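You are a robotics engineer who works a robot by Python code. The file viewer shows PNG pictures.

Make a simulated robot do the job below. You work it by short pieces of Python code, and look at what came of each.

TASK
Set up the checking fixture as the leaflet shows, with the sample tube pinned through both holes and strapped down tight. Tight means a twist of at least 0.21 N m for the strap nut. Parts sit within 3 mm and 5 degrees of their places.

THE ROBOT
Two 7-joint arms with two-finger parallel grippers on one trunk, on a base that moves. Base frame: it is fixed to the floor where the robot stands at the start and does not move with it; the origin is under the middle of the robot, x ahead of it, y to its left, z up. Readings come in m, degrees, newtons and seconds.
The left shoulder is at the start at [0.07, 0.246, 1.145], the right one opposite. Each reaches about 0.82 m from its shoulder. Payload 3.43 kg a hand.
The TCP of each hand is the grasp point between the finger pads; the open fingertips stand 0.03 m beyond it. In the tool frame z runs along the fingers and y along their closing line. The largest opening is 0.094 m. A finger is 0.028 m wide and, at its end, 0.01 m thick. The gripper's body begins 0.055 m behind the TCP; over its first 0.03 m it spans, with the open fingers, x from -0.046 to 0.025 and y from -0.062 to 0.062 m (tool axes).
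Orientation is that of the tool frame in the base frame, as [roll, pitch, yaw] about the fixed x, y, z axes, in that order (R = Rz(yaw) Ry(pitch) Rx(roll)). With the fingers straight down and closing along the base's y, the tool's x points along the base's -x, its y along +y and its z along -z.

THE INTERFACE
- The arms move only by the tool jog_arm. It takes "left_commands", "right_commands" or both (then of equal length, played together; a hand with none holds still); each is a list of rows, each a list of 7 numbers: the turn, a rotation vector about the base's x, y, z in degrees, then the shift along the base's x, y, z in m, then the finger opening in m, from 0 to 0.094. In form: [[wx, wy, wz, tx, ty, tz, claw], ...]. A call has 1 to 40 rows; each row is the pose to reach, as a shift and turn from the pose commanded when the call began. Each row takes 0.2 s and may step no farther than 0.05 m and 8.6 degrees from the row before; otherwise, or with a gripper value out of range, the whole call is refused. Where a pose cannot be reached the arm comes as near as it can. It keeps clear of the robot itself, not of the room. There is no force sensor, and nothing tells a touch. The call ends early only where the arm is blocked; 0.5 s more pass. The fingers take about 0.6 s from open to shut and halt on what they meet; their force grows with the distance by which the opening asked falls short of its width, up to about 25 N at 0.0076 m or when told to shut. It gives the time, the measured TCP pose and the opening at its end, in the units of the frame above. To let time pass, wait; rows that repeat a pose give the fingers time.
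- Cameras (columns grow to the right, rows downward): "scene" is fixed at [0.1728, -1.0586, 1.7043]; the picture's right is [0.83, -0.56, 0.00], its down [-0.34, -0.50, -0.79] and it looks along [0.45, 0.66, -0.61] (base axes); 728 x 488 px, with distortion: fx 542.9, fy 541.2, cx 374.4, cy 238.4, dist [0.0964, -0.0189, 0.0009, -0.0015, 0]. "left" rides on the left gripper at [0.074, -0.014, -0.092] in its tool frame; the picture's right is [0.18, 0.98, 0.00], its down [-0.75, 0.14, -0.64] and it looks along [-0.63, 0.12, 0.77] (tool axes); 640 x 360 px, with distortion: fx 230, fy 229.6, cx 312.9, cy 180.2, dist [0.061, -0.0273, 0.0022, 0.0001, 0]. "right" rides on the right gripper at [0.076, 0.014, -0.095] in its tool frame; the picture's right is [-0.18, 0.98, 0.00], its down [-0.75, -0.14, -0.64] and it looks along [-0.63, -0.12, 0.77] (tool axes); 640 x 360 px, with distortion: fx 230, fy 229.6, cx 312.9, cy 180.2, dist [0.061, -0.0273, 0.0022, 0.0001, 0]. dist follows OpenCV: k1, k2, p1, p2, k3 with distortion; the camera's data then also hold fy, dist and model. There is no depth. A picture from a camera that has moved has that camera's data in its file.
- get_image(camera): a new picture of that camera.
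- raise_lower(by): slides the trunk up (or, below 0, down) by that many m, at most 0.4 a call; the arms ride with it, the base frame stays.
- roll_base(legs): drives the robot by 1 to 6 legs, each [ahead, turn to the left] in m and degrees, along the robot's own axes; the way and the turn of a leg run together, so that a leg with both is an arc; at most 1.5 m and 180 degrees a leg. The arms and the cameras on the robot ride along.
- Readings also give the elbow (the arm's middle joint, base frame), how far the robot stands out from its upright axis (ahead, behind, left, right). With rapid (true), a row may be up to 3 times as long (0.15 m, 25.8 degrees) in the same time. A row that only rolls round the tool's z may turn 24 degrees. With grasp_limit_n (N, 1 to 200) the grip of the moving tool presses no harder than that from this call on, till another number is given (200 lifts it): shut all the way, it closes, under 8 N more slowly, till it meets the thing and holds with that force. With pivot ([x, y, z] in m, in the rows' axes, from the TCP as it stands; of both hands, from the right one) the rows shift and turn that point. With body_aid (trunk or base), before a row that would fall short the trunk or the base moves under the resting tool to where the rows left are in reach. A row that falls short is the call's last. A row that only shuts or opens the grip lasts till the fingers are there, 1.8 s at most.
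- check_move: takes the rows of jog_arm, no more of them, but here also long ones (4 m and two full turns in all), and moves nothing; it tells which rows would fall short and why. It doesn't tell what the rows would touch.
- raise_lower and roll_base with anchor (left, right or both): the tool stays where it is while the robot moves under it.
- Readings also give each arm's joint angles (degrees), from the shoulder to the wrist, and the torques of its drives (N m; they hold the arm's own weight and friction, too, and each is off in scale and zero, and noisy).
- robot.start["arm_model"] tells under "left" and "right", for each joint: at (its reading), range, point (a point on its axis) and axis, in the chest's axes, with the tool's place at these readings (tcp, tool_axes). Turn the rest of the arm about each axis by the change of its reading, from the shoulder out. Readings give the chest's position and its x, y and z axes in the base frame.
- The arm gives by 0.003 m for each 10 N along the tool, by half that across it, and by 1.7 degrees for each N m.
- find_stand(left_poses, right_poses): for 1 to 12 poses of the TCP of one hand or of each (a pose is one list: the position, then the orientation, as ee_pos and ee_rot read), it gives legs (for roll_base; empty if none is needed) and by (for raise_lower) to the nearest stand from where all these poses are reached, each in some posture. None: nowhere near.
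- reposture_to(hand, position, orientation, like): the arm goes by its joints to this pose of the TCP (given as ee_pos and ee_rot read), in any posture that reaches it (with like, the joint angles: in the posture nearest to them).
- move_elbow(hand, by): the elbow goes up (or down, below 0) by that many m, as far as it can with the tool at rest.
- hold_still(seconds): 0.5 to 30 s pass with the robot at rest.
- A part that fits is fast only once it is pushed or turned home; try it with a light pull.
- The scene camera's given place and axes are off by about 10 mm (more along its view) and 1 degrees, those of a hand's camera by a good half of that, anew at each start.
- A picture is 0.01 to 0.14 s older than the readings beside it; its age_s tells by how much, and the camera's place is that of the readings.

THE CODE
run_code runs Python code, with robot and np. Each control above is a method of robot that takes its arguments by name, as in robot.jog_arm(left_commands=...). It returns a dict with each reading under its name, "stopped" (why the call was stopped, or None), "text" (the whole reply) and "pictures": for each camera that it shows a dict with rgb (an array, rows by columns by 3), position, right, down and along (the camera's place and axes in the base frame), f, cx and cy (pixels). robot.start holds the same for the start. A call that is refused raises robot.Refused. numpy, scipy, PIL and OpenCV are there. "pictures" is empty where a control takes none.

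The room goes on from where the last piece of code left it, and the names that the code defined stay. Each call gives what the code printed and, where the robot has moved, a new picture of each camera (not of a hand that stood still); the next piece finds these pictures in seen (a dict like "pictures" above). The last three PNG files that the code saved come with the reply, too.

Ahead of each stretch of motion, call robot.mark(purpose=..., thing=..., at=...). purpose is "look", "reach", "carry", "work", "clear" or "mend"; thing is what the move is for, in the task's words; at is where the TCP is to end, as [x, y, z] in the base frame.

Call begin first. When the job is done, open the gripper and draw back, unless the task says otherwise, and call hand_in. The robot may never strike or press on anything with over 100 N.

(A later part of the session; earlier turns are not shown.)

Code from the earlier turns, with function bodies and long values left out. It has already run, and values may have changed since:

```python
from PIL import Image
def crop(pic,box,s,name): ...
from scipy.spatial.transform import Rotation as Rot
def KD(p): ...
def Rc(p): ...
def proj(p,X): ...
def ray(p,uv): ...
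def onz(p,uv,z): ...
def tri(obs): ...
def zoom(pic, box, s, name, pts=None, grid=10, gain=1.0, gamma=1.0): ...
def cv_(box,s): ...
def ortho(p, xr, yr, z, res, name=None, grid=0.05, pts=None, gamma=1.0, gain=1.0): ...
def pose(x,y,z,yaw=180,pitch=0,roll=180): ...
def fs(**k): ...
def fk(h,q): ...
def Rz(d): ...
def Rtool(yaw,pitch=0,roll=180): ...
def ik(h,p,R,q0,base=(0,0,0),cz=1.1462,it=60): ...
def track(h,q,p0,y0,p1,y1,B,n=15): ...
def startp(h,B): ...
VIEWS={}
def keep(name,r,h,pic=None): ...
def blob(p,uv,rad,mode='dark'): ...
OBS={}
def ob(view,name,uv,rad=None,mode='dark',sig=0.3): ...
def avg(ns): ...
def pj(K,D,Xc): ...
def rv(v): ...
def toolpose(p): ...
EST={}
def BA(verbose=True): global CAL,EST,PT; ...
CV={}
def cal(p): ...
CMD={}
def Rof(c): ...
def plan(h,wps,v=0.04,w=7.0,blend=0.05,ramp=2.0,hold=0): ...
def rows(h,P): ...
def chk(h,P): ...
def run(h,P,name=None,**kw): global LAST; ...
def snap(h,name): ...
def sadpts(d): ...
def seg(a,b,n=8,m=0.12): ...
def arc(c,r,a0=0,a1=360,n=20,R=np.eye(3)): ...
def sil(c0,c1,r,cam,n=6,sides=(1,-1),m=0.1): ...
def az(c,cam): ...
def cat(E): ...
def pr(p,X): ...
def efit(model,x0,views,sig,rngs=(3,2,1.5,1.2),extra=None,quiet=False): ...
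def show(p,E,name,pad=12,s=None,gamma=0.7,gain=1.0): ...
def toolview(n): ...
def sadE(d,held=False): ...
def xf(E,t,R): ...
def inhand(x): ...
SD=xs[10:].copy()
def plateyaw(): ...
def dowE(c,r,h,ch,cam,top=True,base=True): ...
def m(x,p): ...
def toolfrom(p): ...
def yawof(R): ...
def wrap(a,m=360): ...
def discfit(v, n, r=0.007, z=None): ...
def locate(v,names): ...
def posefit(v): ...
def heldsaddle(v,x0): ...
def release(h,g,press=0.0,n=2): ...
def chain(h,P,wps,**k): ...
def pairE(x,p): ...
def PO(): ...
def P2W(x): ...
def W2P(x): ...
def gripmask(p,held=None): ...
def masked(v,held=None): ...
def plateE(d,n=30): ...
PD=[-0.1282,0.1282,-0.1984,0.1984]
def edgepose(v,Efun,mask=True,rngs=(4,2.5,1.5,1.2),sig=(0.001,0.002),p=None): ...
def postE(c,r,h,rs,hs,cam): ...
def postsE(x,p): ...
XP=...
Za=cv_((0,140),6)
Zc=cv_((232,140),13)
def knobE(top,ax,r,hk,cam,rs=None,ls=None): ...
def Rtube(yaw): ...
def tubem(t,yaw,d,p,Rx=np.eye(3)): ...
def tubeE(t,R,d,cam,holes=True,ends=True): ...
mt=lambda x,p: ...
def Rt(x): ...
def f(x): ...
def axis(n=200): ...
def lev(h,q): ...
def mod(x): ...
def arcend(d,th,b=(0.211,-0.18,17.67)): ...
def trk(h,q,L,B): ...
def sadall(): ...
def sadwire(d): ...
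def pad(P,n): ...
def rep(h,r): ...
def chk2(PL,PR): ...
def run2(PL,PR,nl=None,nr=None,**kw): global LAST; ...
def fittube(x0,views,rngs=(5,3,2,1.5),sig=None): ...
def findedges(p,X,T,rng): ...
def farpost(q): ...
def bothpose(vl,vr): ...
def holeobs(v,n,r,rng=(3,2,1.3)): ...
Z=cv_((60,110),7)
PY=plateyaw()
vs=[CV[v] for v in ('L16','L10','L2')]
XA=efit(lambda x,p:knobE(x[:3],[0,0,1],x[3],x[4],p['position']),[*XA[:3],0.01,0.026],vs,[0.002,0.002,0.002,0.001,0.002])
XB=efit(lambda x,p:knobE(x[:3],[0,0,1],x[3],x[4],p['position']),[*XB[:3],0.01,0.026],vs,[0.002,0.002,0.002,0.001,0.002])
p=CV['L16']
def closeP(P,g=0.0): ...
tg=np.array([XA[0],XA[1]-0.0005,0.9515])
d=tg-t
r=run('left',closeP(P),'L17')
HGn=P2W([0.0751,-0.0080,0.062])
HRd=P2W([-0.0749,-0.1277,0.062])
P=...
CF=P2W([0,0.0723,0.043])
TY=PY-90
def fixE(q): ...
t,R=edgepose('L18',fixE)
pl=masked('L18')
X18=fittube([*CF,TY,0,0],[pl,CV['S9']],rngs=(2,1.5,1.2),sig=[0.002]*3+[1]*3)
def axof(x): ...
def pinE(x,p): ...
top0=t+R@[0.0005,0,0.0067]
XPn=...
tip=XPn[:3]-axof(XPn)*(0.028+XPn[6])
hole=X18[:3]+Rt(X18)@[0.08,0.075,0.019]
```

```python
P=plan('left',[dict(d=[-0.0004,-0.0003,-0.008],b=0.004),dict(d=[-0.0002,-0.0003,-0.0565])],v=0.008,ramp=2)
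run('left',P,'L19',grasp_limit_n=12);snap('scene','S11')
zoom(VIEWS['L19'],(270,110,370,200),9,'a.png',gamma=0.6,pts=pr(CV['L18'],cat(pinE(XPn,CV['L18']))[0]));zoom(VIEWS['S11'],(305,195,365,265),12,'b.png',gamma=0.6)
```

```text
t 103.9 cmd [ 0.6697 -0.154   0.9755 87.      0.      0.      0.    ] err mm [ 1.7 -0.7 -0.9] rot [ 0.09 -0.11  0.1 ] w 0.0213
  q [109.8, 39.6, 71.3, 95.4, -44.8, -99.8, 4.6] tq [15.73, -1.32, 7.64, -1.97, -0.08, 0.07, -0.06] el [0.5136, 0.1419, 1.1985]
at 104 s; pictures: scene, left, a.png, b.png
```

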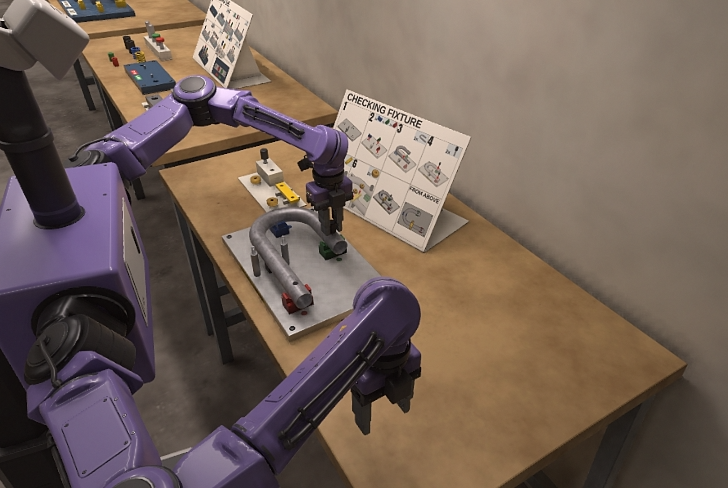

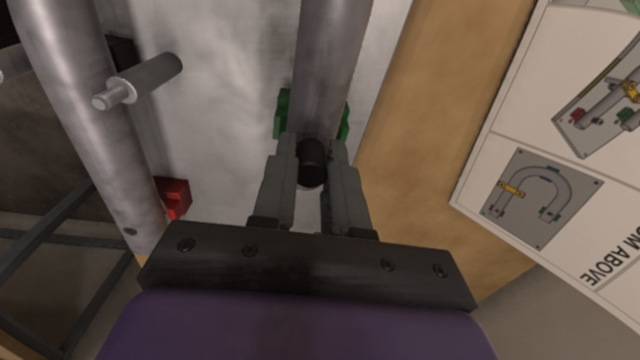

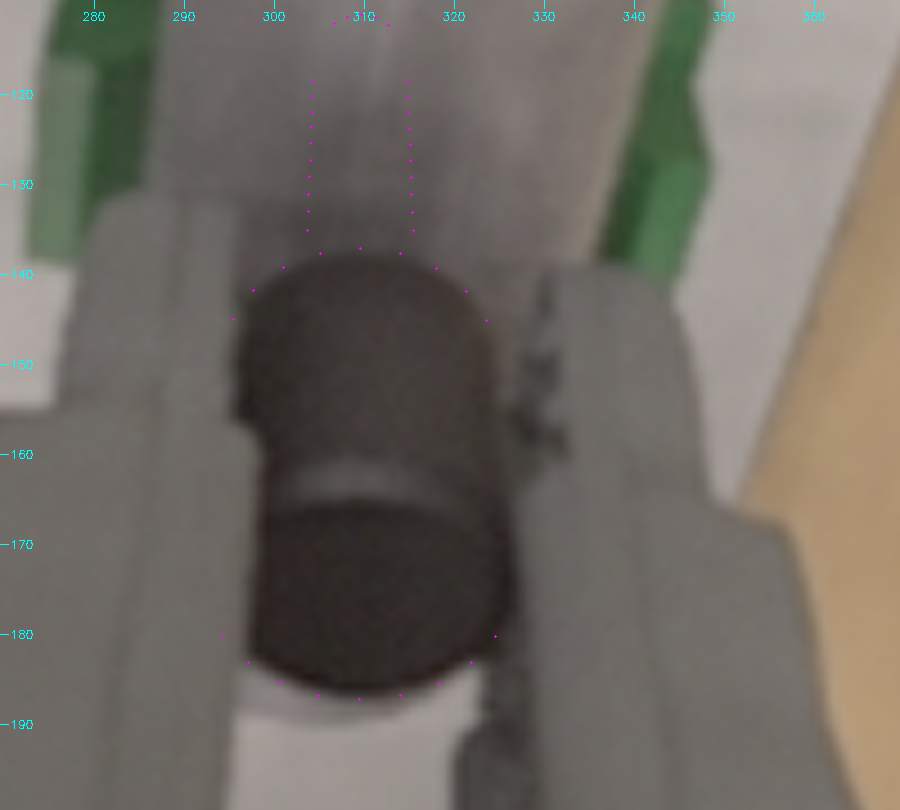

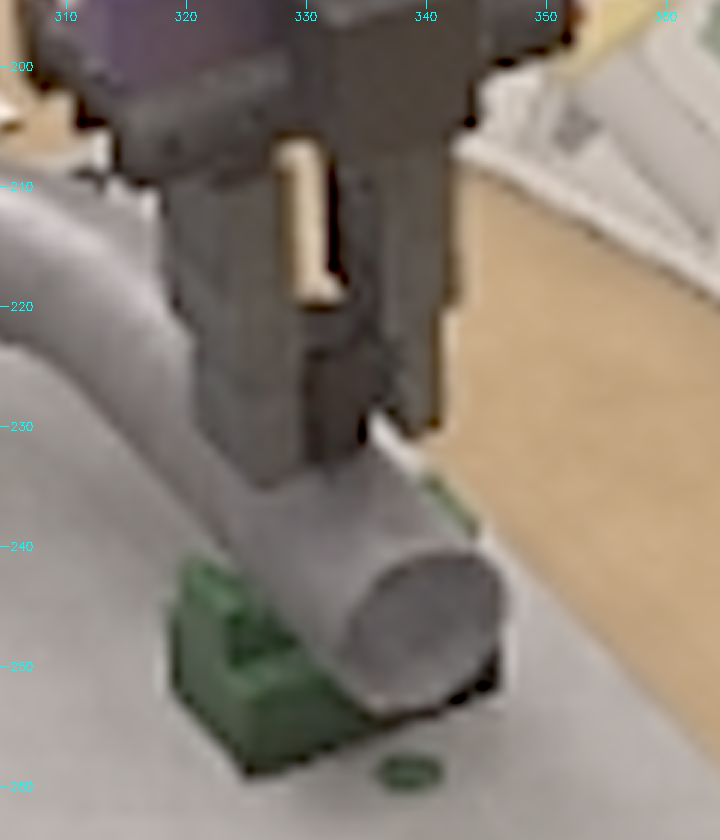

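```python
CMD['left'][:3]+=[0.002,-0.0012,-0.0008]
robot.mark(purpose='work',thing='pin',at=[0.672,-0.155,0.972])
P=release('left',0.045,press=0.003,n=1)
tg=np.array([XB[0],XB[1]-0.0003,0.9515])
P=chain('left',P,[dict(d=[0,0,0.05],b=0.02),dict(p=[tg[0],tg[1],1.02],b=0.03),dict(p=tg)],v=0.038,ramp=2.5)
c=robot.check_move(left_commands=rows('left',P))['text'];print(len(P),c)
if 'every row' in c:
    robot.mark(purpose='reach',thing='pin',at=[float(a) for a in tg])
    r=run('left',closeP(P),'L20',grasp_limit_n=200);snap('scene','S12')
    zoom(VIEWS['L20'],(270,110,370,200),9,'a.png',gamma=0.6,pts=pr(CV['L18'],cat(pinE(XPn,CV['L18']))[0]))
    show(CV['S12'],knobE(HGn+[0,0,0.028],[0,0,1],0.0108,0.028,CV['S12']['position']),'b.png',pad=22)
```

```text
21 every row is in reach
t 109.2 cmd [ 0.7179  0.3024  0.9515 87.      0.      0.      0.    ] err mm [ 0.6 -0.6  0.4] rot [-0.11 -0.19  0.  ] w 0.0207
  q [115.4, 82.5, 63.5, 73.3, -51.6, -108.9, -53.5] tq [10.48, -7.12, 7.01, -0.39, 0.06, -0.02, 0.02] el [0.3851, 0.2957, 1.1428]
at 109 s; pictures: scene, left, a.png, b.png
```

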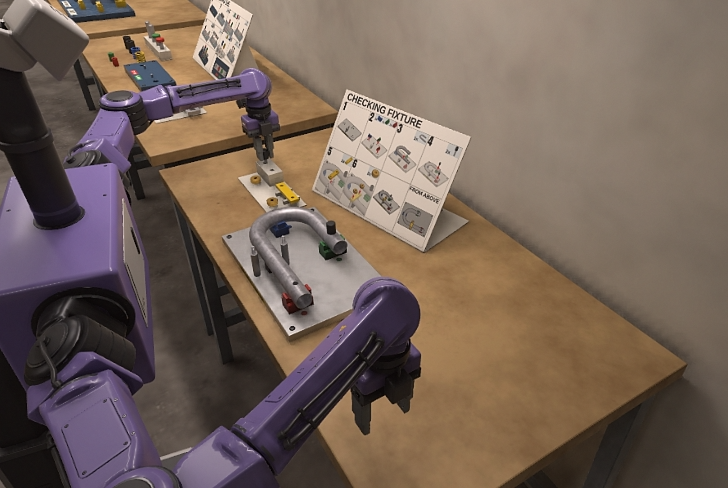

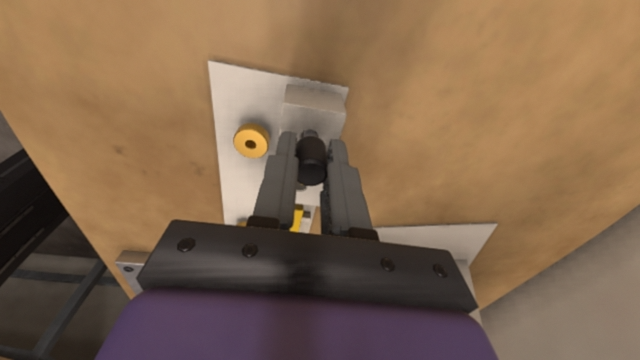

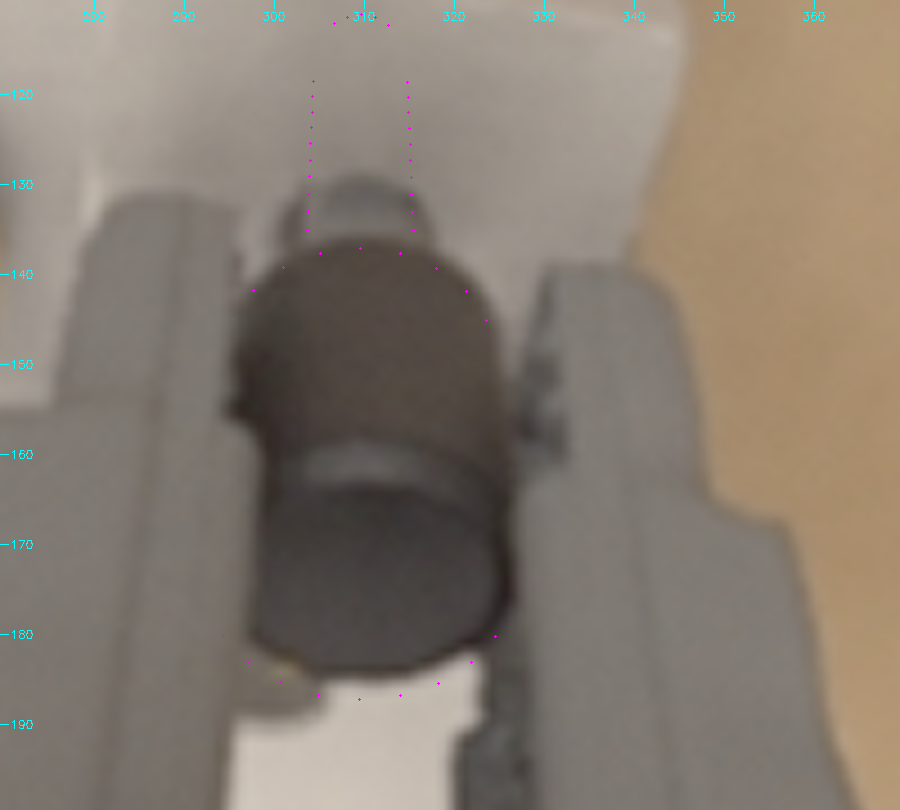

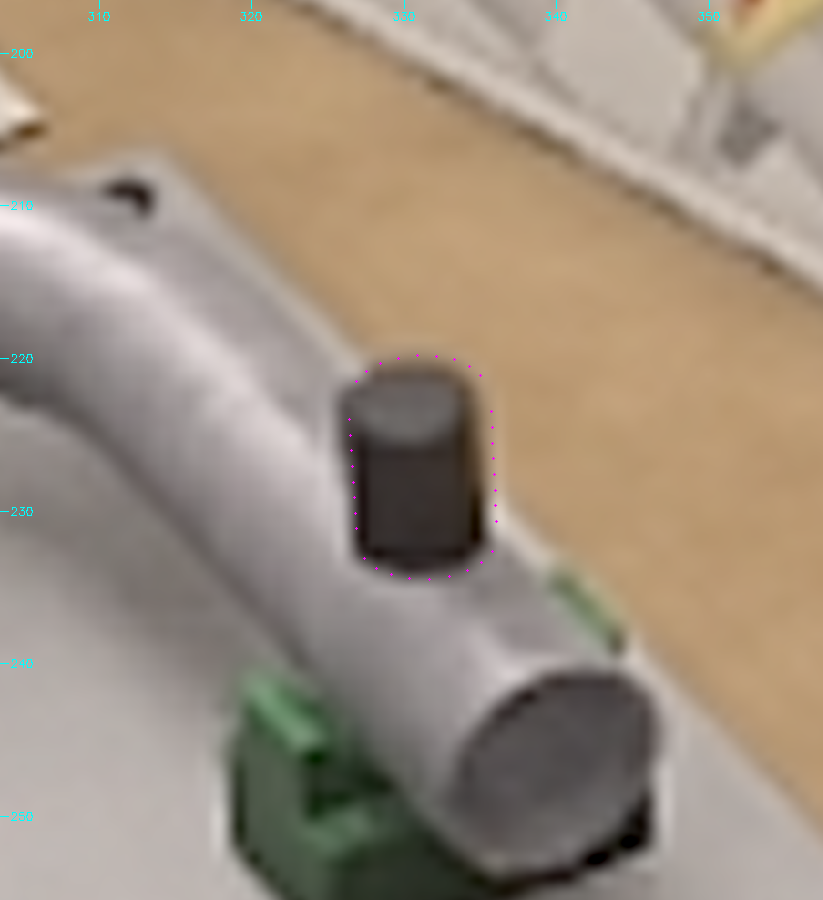

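```python
robot.mark(purpose='carry',thing='pin',at=[float(HRd[0]),float(HRd[1]),0.974])
P=plan('left',[dict(d=[0,0,0.128],b=0.06),dict(p=[HRd[0],HRd[1],1.08],b=0.03),dict(p=[HRd[0],HRd[1],1.039])],v=0.038,ramp=3)
c=robot.check_move(left_commands=rows('left',P))['text'];print(len(P),c)
if 'every row' in c:
    run('left',P,'L21');snap('scene','S13');zoom(VIEWS['L21'],(270,80,370,190),9,'a.png',gamma=0.7);zoom(VIEWS['S13'],(270,230,330,320),10,'b.png',gamma=0.7)
```

```text
23 every row is in reach
t 114.3 cmd [ 0.5163 -0.267   1.039  87.      0.      0.      0.    ] err mm [-1.1  1.3  0. ] rot [-0.11 -0.09  0.  ] w 0.0206
  q [120.4, 24.2, 77.5, 107.7, -33.0, -99.6, 30.7] tq [13.3, 1.35, 6.72, -4.06, -0.08, 0.07, -0.06] el [0.5083, 0.07, 1.2596]
at 114 s; pictures: scene, left, a.png, b.png
```

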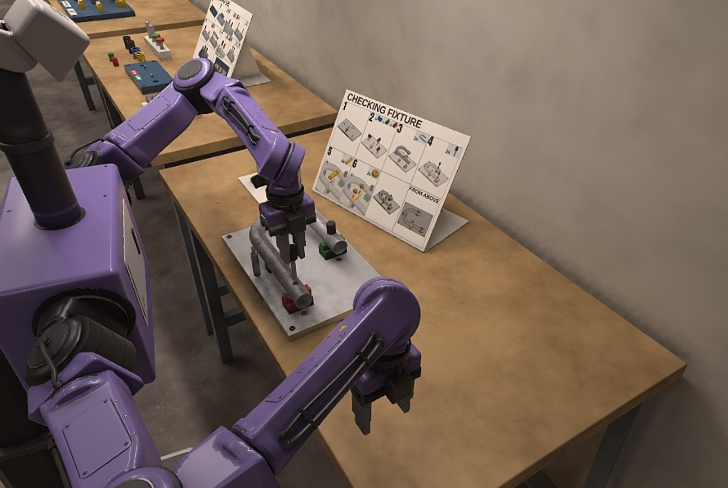

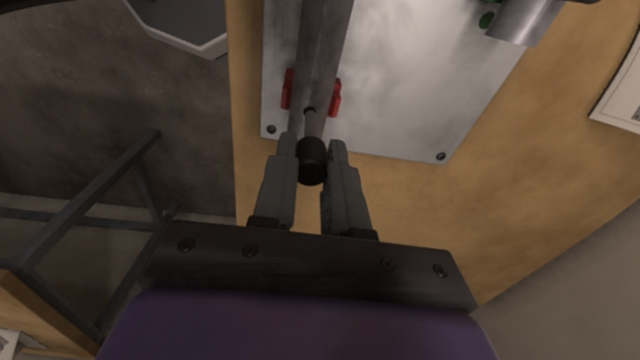

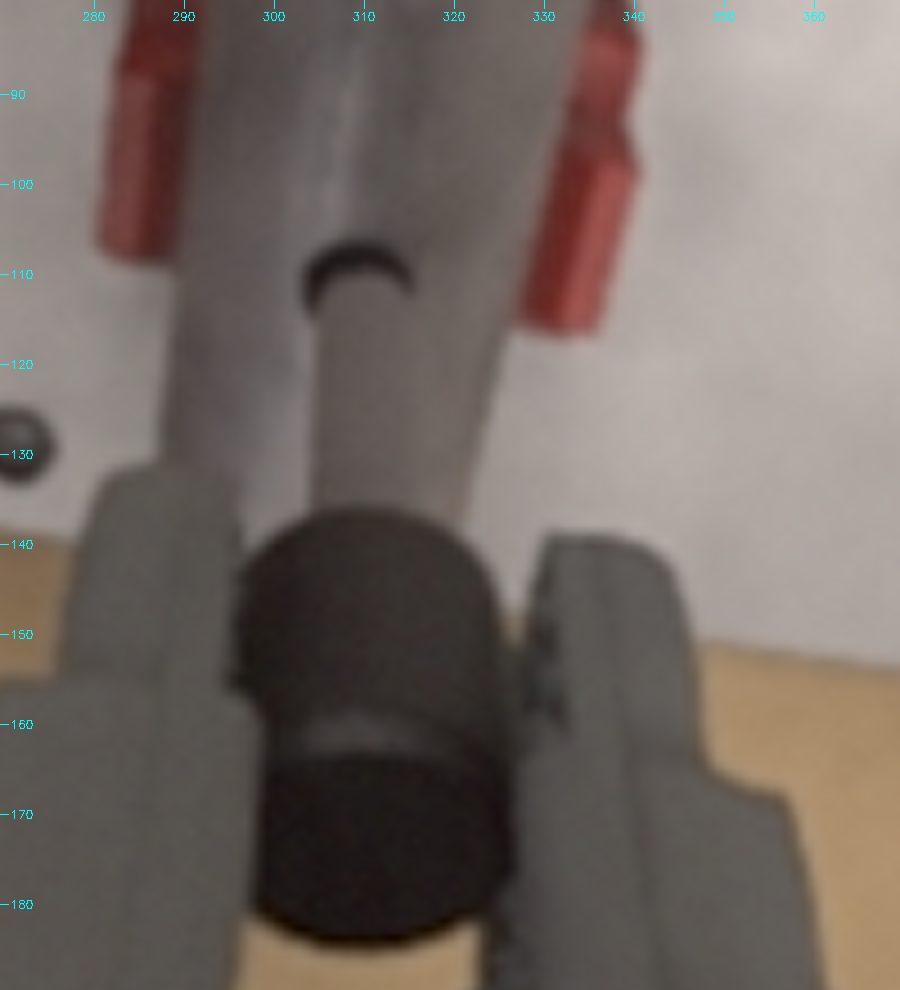

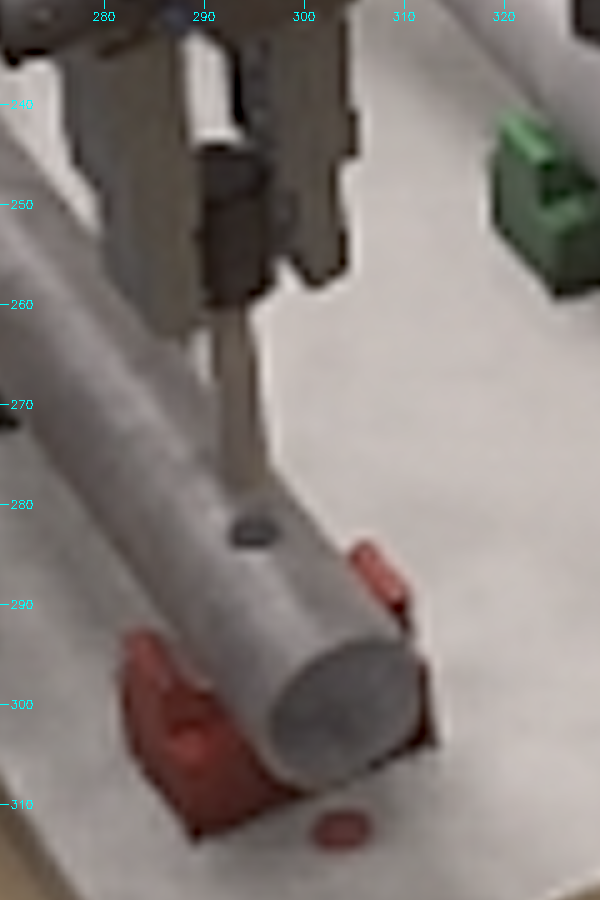

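```python
locate('L21',['sNR','sFR']);t,R=posefit('L21')
def pinE2(x,p):
    E=pinE(np.r_[x,0.0046,0.056],p);return E[:2] if p['cam']=='scene' else E
def holeE(x,p):
    th=np.radians(np.linspace(-100,100,12));c=np.array([x[0],x[1],0.9386]);y=0.0055*np.sin(th)
    return [(c+np.c_[y,0.0055*np.cos(th),np.sqrt(0.019**2-y*y)-0.019],np.c_[np.cos(th),-np.sin(th),0*th])]
for v,s,H,dz in (('L18','S10',HGn,0.0065),('L21','S13',HRd,0.0075)):
    t,R=toolfrom(CV[v]);top0=t+R@[0.0005,0,dz]
    x=efit(pinE2,[*top0,0,0],[CV[v],CV[s]],[0.001,0.001,0.0007,0.02,0.02],rngs=(2,1.5,1.2))
    h=efit(holeE,H[:2],[CV[v]],[0.002,0.002],rngs=(2,1.5,1.2),quiet=True)
    print(v,'tool',t,'tip',x[:3]-axof(x)*0.084,'hole',h,'nominal',H)
show(CV['L21'],pinE2(x,CV['L21'])+holeE(h,None),'a.png')
```

```text
posefit L21 d [ 0.9  0.4 -0.2  0.5 -0.3  1.7] res [ 0.2  0.2  0.1 -0.4]
fit [ 0.673  -0.1561  1.0307  0.0083 -0.013 ] 
  sd [0.0004 0.0005 0.0006 0.0057 0.0048] rms px 0.15 used 53 / 63
L18 tool [ 0.673  -0.1545  1.0392] tip [ 0.6723 -0.155   0.9467] hole [ 0.6721 -0.1539] nominal [ 0.6722 -0.1551  0.9393]
fit [ 0.517  -0.2665  1.0299  0.0117 -0.0157] 
  sd [0.0002 0.0004 0.0005 0.0034 0.0045] rms px 0.25 used 62 / 63
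L21 tool [ 0.5166 -0.266   1.0388] tip [ 0.516  -0.2652  0.9459] hole [ 0.5158 -0.2668] nominal [ 0.5163 -0.267   0.9393]
at 114 s; pictures: a.png
```

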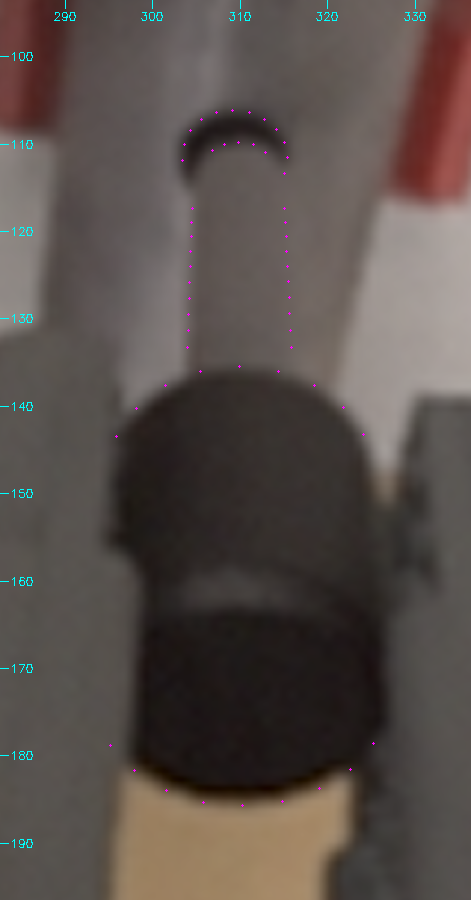

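```python
P=plan('left',[dict(d=[-0.0002,-0.002,-0.003],b=0.0015),dict(d=[0,0,-0.0605])],v=0.008,ramp=2.5)
print(P[:4,:3]-CMD['left'][:3])
run('left',P,'L22',grasp_limit_n=12);snap('scene','S14')
zoom(VIEWS['L22'],(270,110,370,200),9,'a.png',gamma=0.6,pts=pr(CV['L21'],cat(pinE2(x,CV['L21']))[0]));zoom(VIEWS['S14'],(270,250,330,320),12,'b.png',gamma=0.6)
```

```text
[[-0.0001 -0.0008 -0.0013]
 [-0.0002 -0.002  -0.0055]
 [-0.0002 -0.002  -0.0127]
 [-0.0002 -0.002  -0.0202]]
t 116.9 cmd [ 0.5161 -0.269   0.9755 87.      0.      0.      0.    ] err mm [1.5 0.6 0.1] rot [-0.01 -0.1  -0.  ] w 0.0211
  q [113.9, 23.1, 74.0, 109.9, -43.7, -92.4, 30.5] tq [13.57, 1.08, 7.12, -2.86, -0.09, 0.25, -0.07] el [0.5194, 0.0631, 1.2301]
at 117 s; pictures: scene, left, a.png, b.png
```

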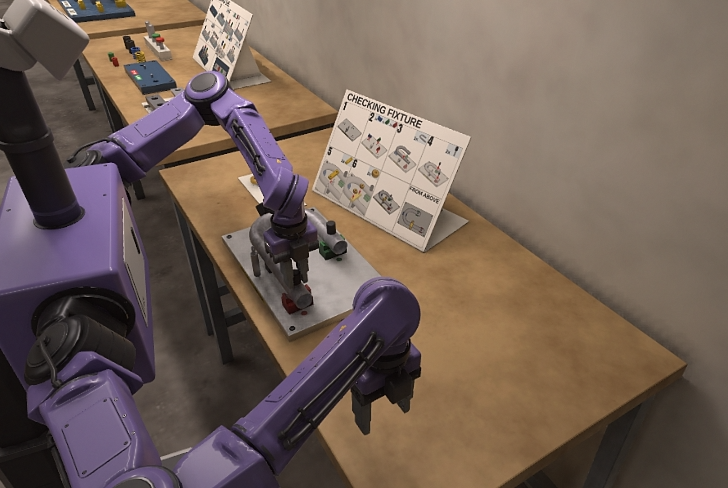

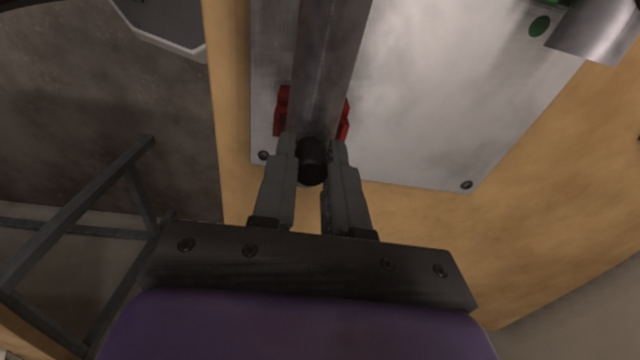

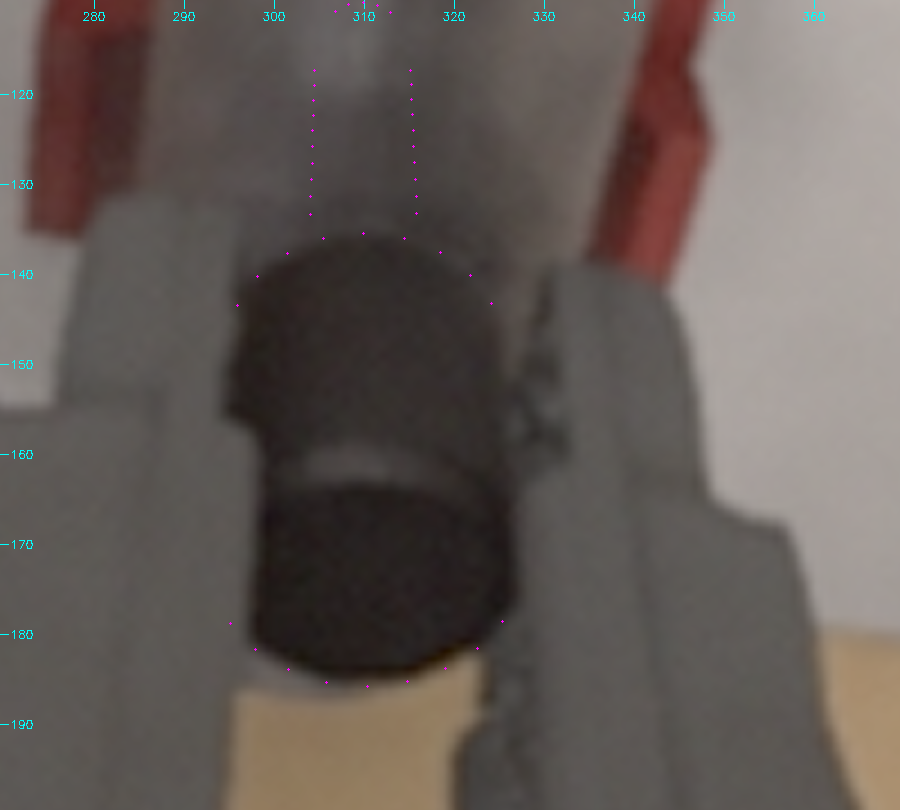

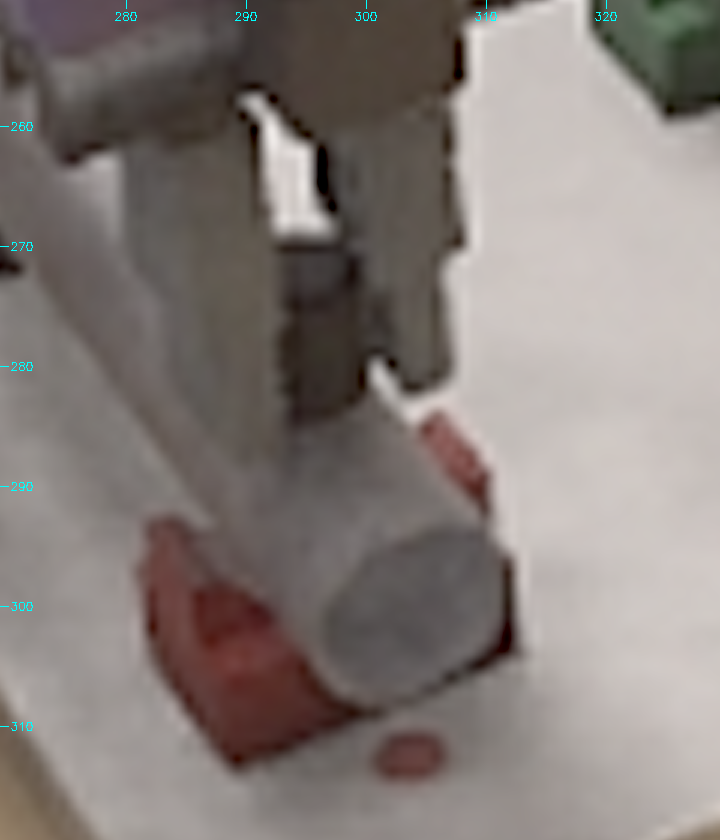

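```python
def boxE(c,R,a,b,h,cam):
    # top face at c, box below it; visible edges only
    E=[];W=lambda x:np.array(x)@R.T+c;l=R.T@(cam-c);sx=np.sign(l[0]) if abs(l[0])>a else 0;sy=np.sign(l[1]) if abs(l[1])>b else 0
    for s in (1,-1):
        E+=[seg(W([a,s*b,0]),W([-a,s*b,0]),14,0.05),seg(W([s*a,b,0]),W([s*a,-b,0]),6)]
    if sx:E+=[seg(W([sx*a,b,-h]),W([sx*a,-b,-h]),6)]+[seg(W([sx*a,s*b,0]),W([sx*a,s*b,-h]),2,0.3) for s in (1,-1)]
    if sy and abs(l[1])>0.06:E+=[seg(W([a,sy*b,-h]),W([-a,sy*b,-h]),10)]
    return E
def strapE(c,R,d,cam):
    a,b,h,e,r=d;return boxE(np.array(c),R,a,b,h,cam)+[arc(np.array(c)+R@[s*e,0,0],r,n=16,R=R) for s in (1,-1)]
c0=(PT['strap1']+PT['strap2'])/2
XS=efit(lambda x,p:strapE(x[:3],Rz(x[3]),x[4:],p['position']),[*c0,87.2,0.048,0.013,0.01,0.036,0.0045],[masked(v) for v in ('L14','L15','L16','L10','L2')],[0.001,0.001,0.001,1,0.003,0.002,0.003,0.0005,0.001])
show(CV['L14'],strapE(XS[:3],Rz(XS[3]),XS[4:],CV['L14']['position']),'a.png')
def nutE(c,d,cam,ax=(0,0,1),hub=False,hole=True):
    r,h,rh=d[:3];c=np.array(c);ax=np.array(ax,float)/np.linalg.norm(ax);R=Rot.align_vectors([ax],[[0,0,1]])[0].as_matrix();l=R.T@(cam-c);a=np.degrees(np.arctan2(l[1],l[0]))
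    E=[arc(c-ax*0.0005,r,a+100,a+260,14,R),arc(c-ax*h,r,a-75,a+75,14,R),arc(c-ax*0.0005,r,a-70,a+70,10,R)]+sil(c,c-ax*h,r,cam,3,m=0.25)
    if hole:E+=[arc(c,rh,n=12,R=R)]
    return E
CV['L3']=cal(VIEWS['L3'])
XN2=efit(lambda x,p:nutE(x[:3],x[3:],p['position']),[*PT['nut2'],0.015,0.012,0.004],[masked(v) for v in ('L14','L16','L10','L2')],[0.001,0.001,0.001,0.002,0.003,0.001])
XN1=efit(lambda x,p:nutE(x[:3],x[3:],p['position']),[*PT['nut1'],0.015,0.012,0.004],[masked(v) for v in ('L14','L15')],[0.001,0.001,0.0005,0.002,0.003,0.001])
show(CV['L2'],nutE(XN2[:3],XN2[3:],CV['L2']['position']),'b.png');show(CV['L14'],nutE(XN1[:3],XN1[3:],CV['L14']['position']),'c.png')
Z=cv_((60,110),7);print('tray',tri([(CV['L14'],(144,105.5)),(CV['S0'],Zc(972,843))]),tri([(CV['L14'],(237.5,191)),(CV['S0'],Zc(495,993))]))
```

```text
fit [ 0.7077  0.1512  0.8826 87.31    0.0517  0.0128  0.0089  0.036   0.0043] 
  sd [0.     0.0001 0.0001 0.0596 0.0001 0.     0.0002 0.0001 0.    ] rms px 0.30 used 369 / 420
fit [0.6693 0.2762 0.878  0.0142 0.0122 0.0046] 
  sd [0.0001 0.0001 0.0001 0.     0.0002 0.0001] rms px 0.43 used 204 / 224
fit [0.6559 0.1415 0.8778 0.0148 0.0114 0.0043] 
  sd [0.0002 0.0006 0.0004 0.0001 0.0002 0.0001] rms px 0.42 used 104 / 112
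tray (array([0.734 , 0.0888, 0.8612]), [array([-0. ,  0.3]), array([0.1, 0.1])]) (array([0.6251, 0.0948, 0.8609]), [array([-0.2,  0.3]), array([0.1, 0.1])])
at 117 s; pictures: a.png, b.png, c.png
```

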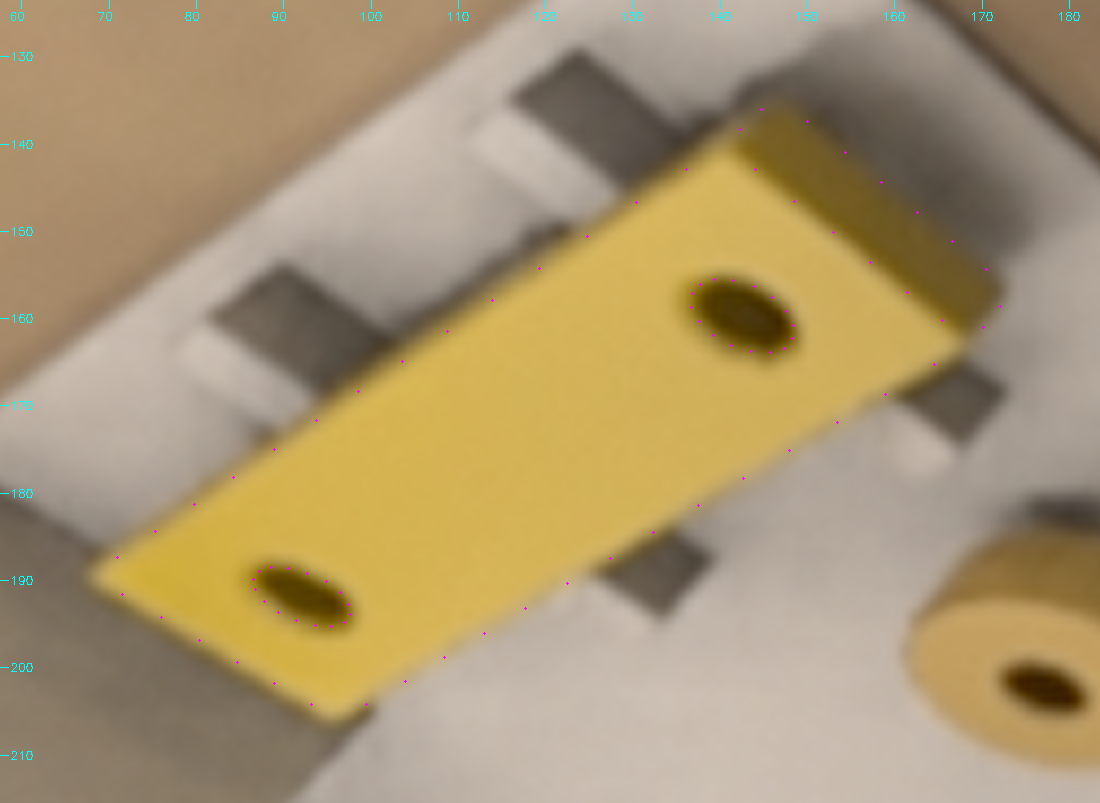

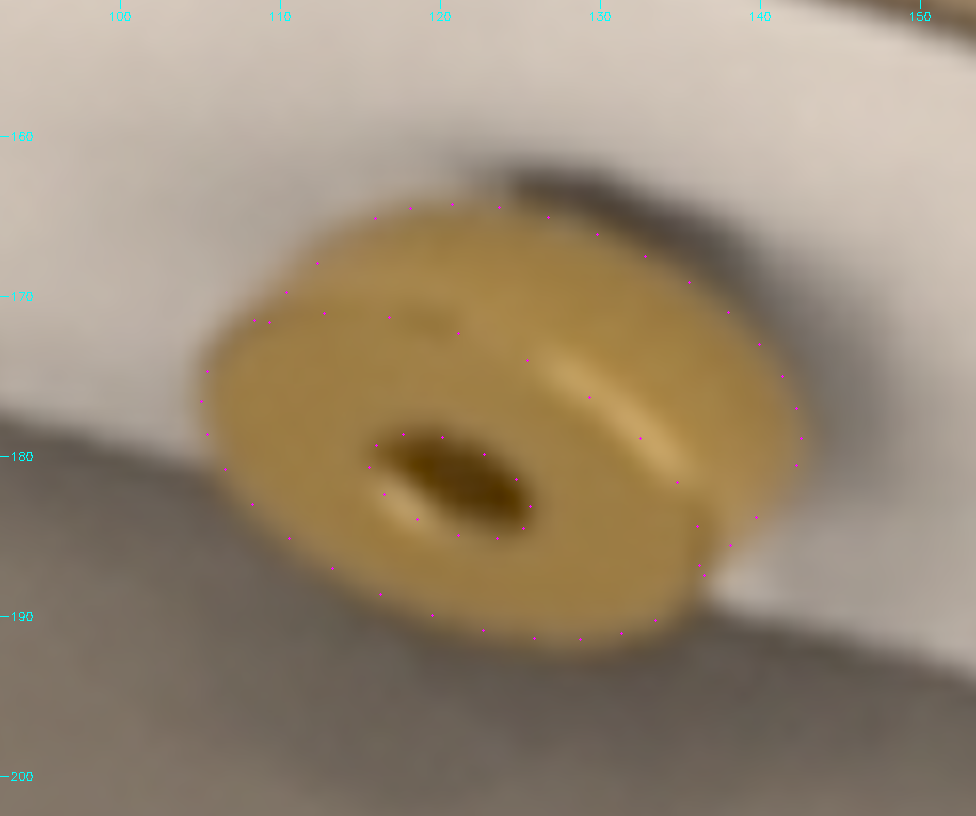

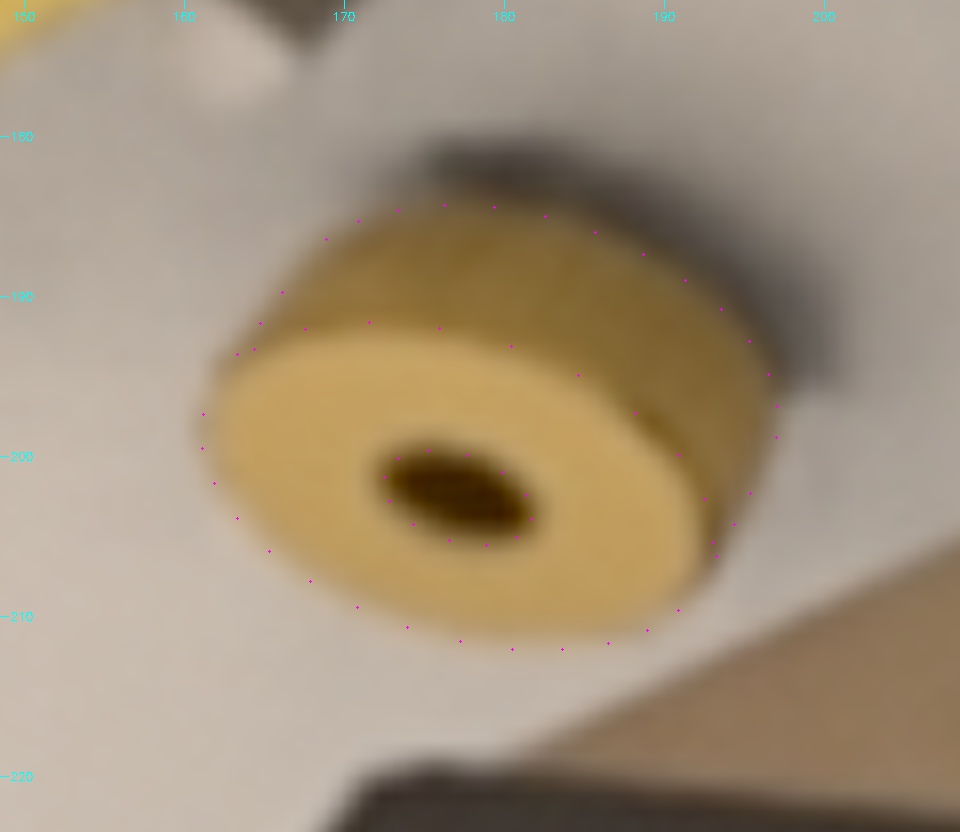

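```python
P=release('left',0.04,press=0.003,n=1)
tg=np.array([XS[0],XS[1]-0.0005,0.9046])
P=chain('left',P,[dict(d=[0,0,0.055],b=0.025),dict(p=[tg[0],tg[1],1.01],yaw=XS[3],g=0.038,b=0.05),dict(p=tg)],v=0.038,ramp=3)
c=robot.check_move(left_commands=rows('left',P))['text'];print(len(P),c)
if 'every row' in c:
    robot.mark(purpose='reach',thing='strap',at=[float(a) for a in tg])
    r=run('left',closeP(P),'L23',grasp_limit_n=200);snap('scene','S15')
    SDs=XS[4:].copy()
    def heldstrap(v,x0):
        p=toolview(v);p['mask']=gripmask(p)
        return efit(lambda x,p:strapE(*inhand(x),SDs,p['position']),x0,[p],[0.002,0.001,0.002,1,2,1],rngs=(4,2.5,1.5,1.2)),p
    HS,p=heldstrap('L23',[0.0005,0,0.022,0,0,0]);show(p,strapE(*inhand(HS),SDs,p['position']),'a.png')
    show(CV['S15'],knobE(HRd+[0,0,0.028],[0,0,1],0.0108,0.028,CV['S12']['position']),'b.png',pad=22)
```

```text
22 every row is in reach
t 122.5 cmd [ 0.7077  0.1507  0.9046 87.31    0.      0.      0.    ] err mm [ 0.4 -0.2 -0.9] rot [-0.02 -0.4  -0.11] w 0.0255
  q [107.9, 78.0, 64.9, 94.0, -56.9, -98.5, -33.3] tq [11.43, -3.66, 7.79, -0.57, -0.09, -0.02, -0.01] el [0.4018, 0.2867, 1.1396]
fit [ 0.0012 -0.0002  0.0203 -0.2505 -0.1017  0.1331] 
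  sd [0.0002 0.0001 0.0004 0.8528 0.2811 0.1407] rms px 0.41 used 56 / 82
at 123 s; pictures: scene, left, a.png, b.png
```

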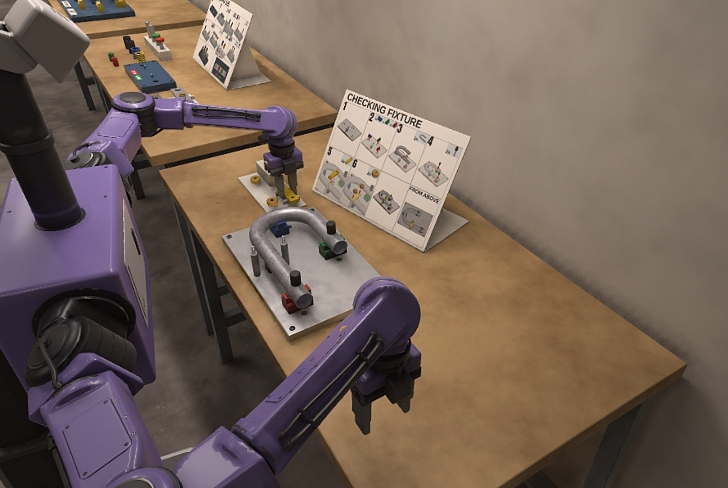

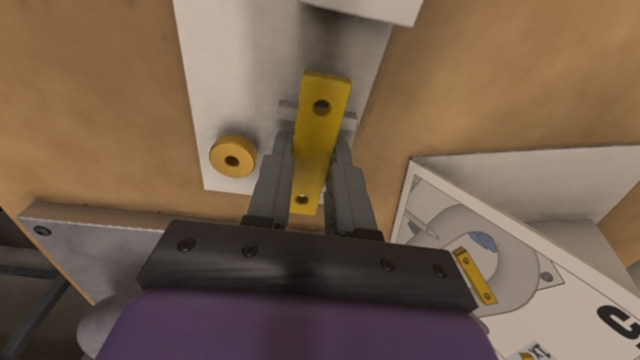

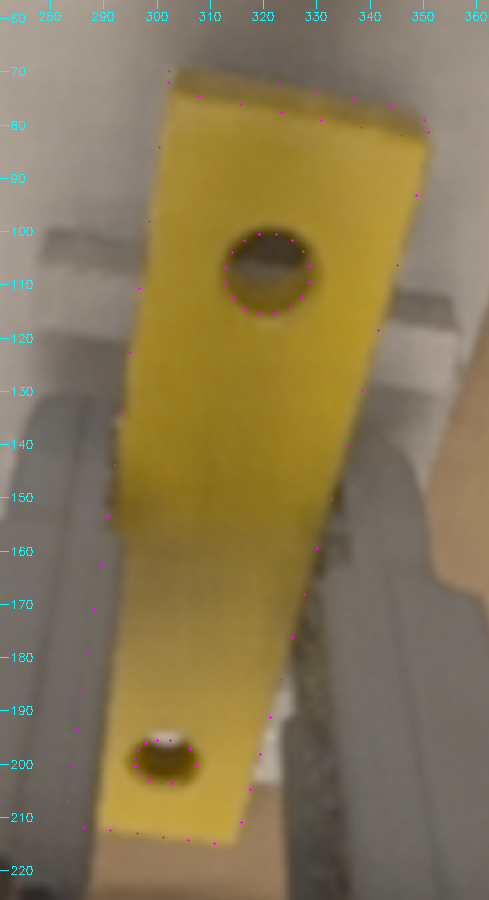

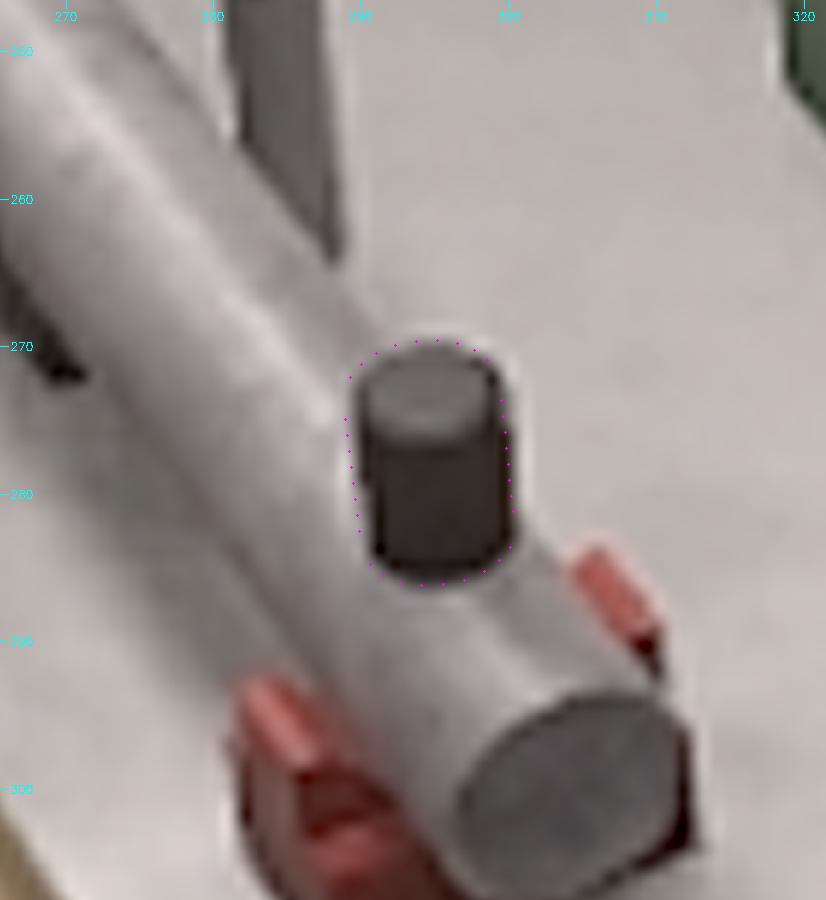

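```python
PC=P2W([XP[0],XP[1],0]);print(PC,XP)
tg=np.r_[PC[:2],0.9945]-Rtool(PY)@[0.001,0,0]
P=plan('left',[dict(d=[0,0,0.112],b=0.06),dict(p=[tg[0],tg[1],1.02],yaw=PY,b=0.02),dict(p=tg)],v=0.035,w=7.5,ramp=2.5)
c=robot.check_move(left_commands=rows('left',P))['text'];print(len(P),c)
if 'every row' in c:
    robot.mark(purpose='carry',thing='strap',at=[float(tg[0]),float(tg[1]),0.97])
    run('left',P,'L24');snap('scene','S16');zoom(VIEWS['L24'],(250,40,390,230),5,'a.png',gamma=0.7);zoom(VIEWS['S16'],(230,200,310,280),11,'b.png',gamma=0.7)
```

```text
[ 0.5233 -0.1276  0.8773] [-0.0751  0.0119  0.0359  0.0079  0.0621  0.0041  0.0794]
18 every row is in reach
t 126.7 cmd [ 0.5223 -0.1275  0.9945 -2.9151  0.      0.      0.    ] err mm [-1.2 -1.   0.4] rot [-0.1   0.    0.22] w 0.0255
  q [110.3, 54.5, 81.1, 129.3, -41.8, -107.5, -60.4] tq [11.69, -1.81, 6.9, -2.5, -0.03, -0.01, 0.02] el [0.481, 0.2075, 1.1829]
at 127 s; pictures: scene, left, a.png, b.png
```

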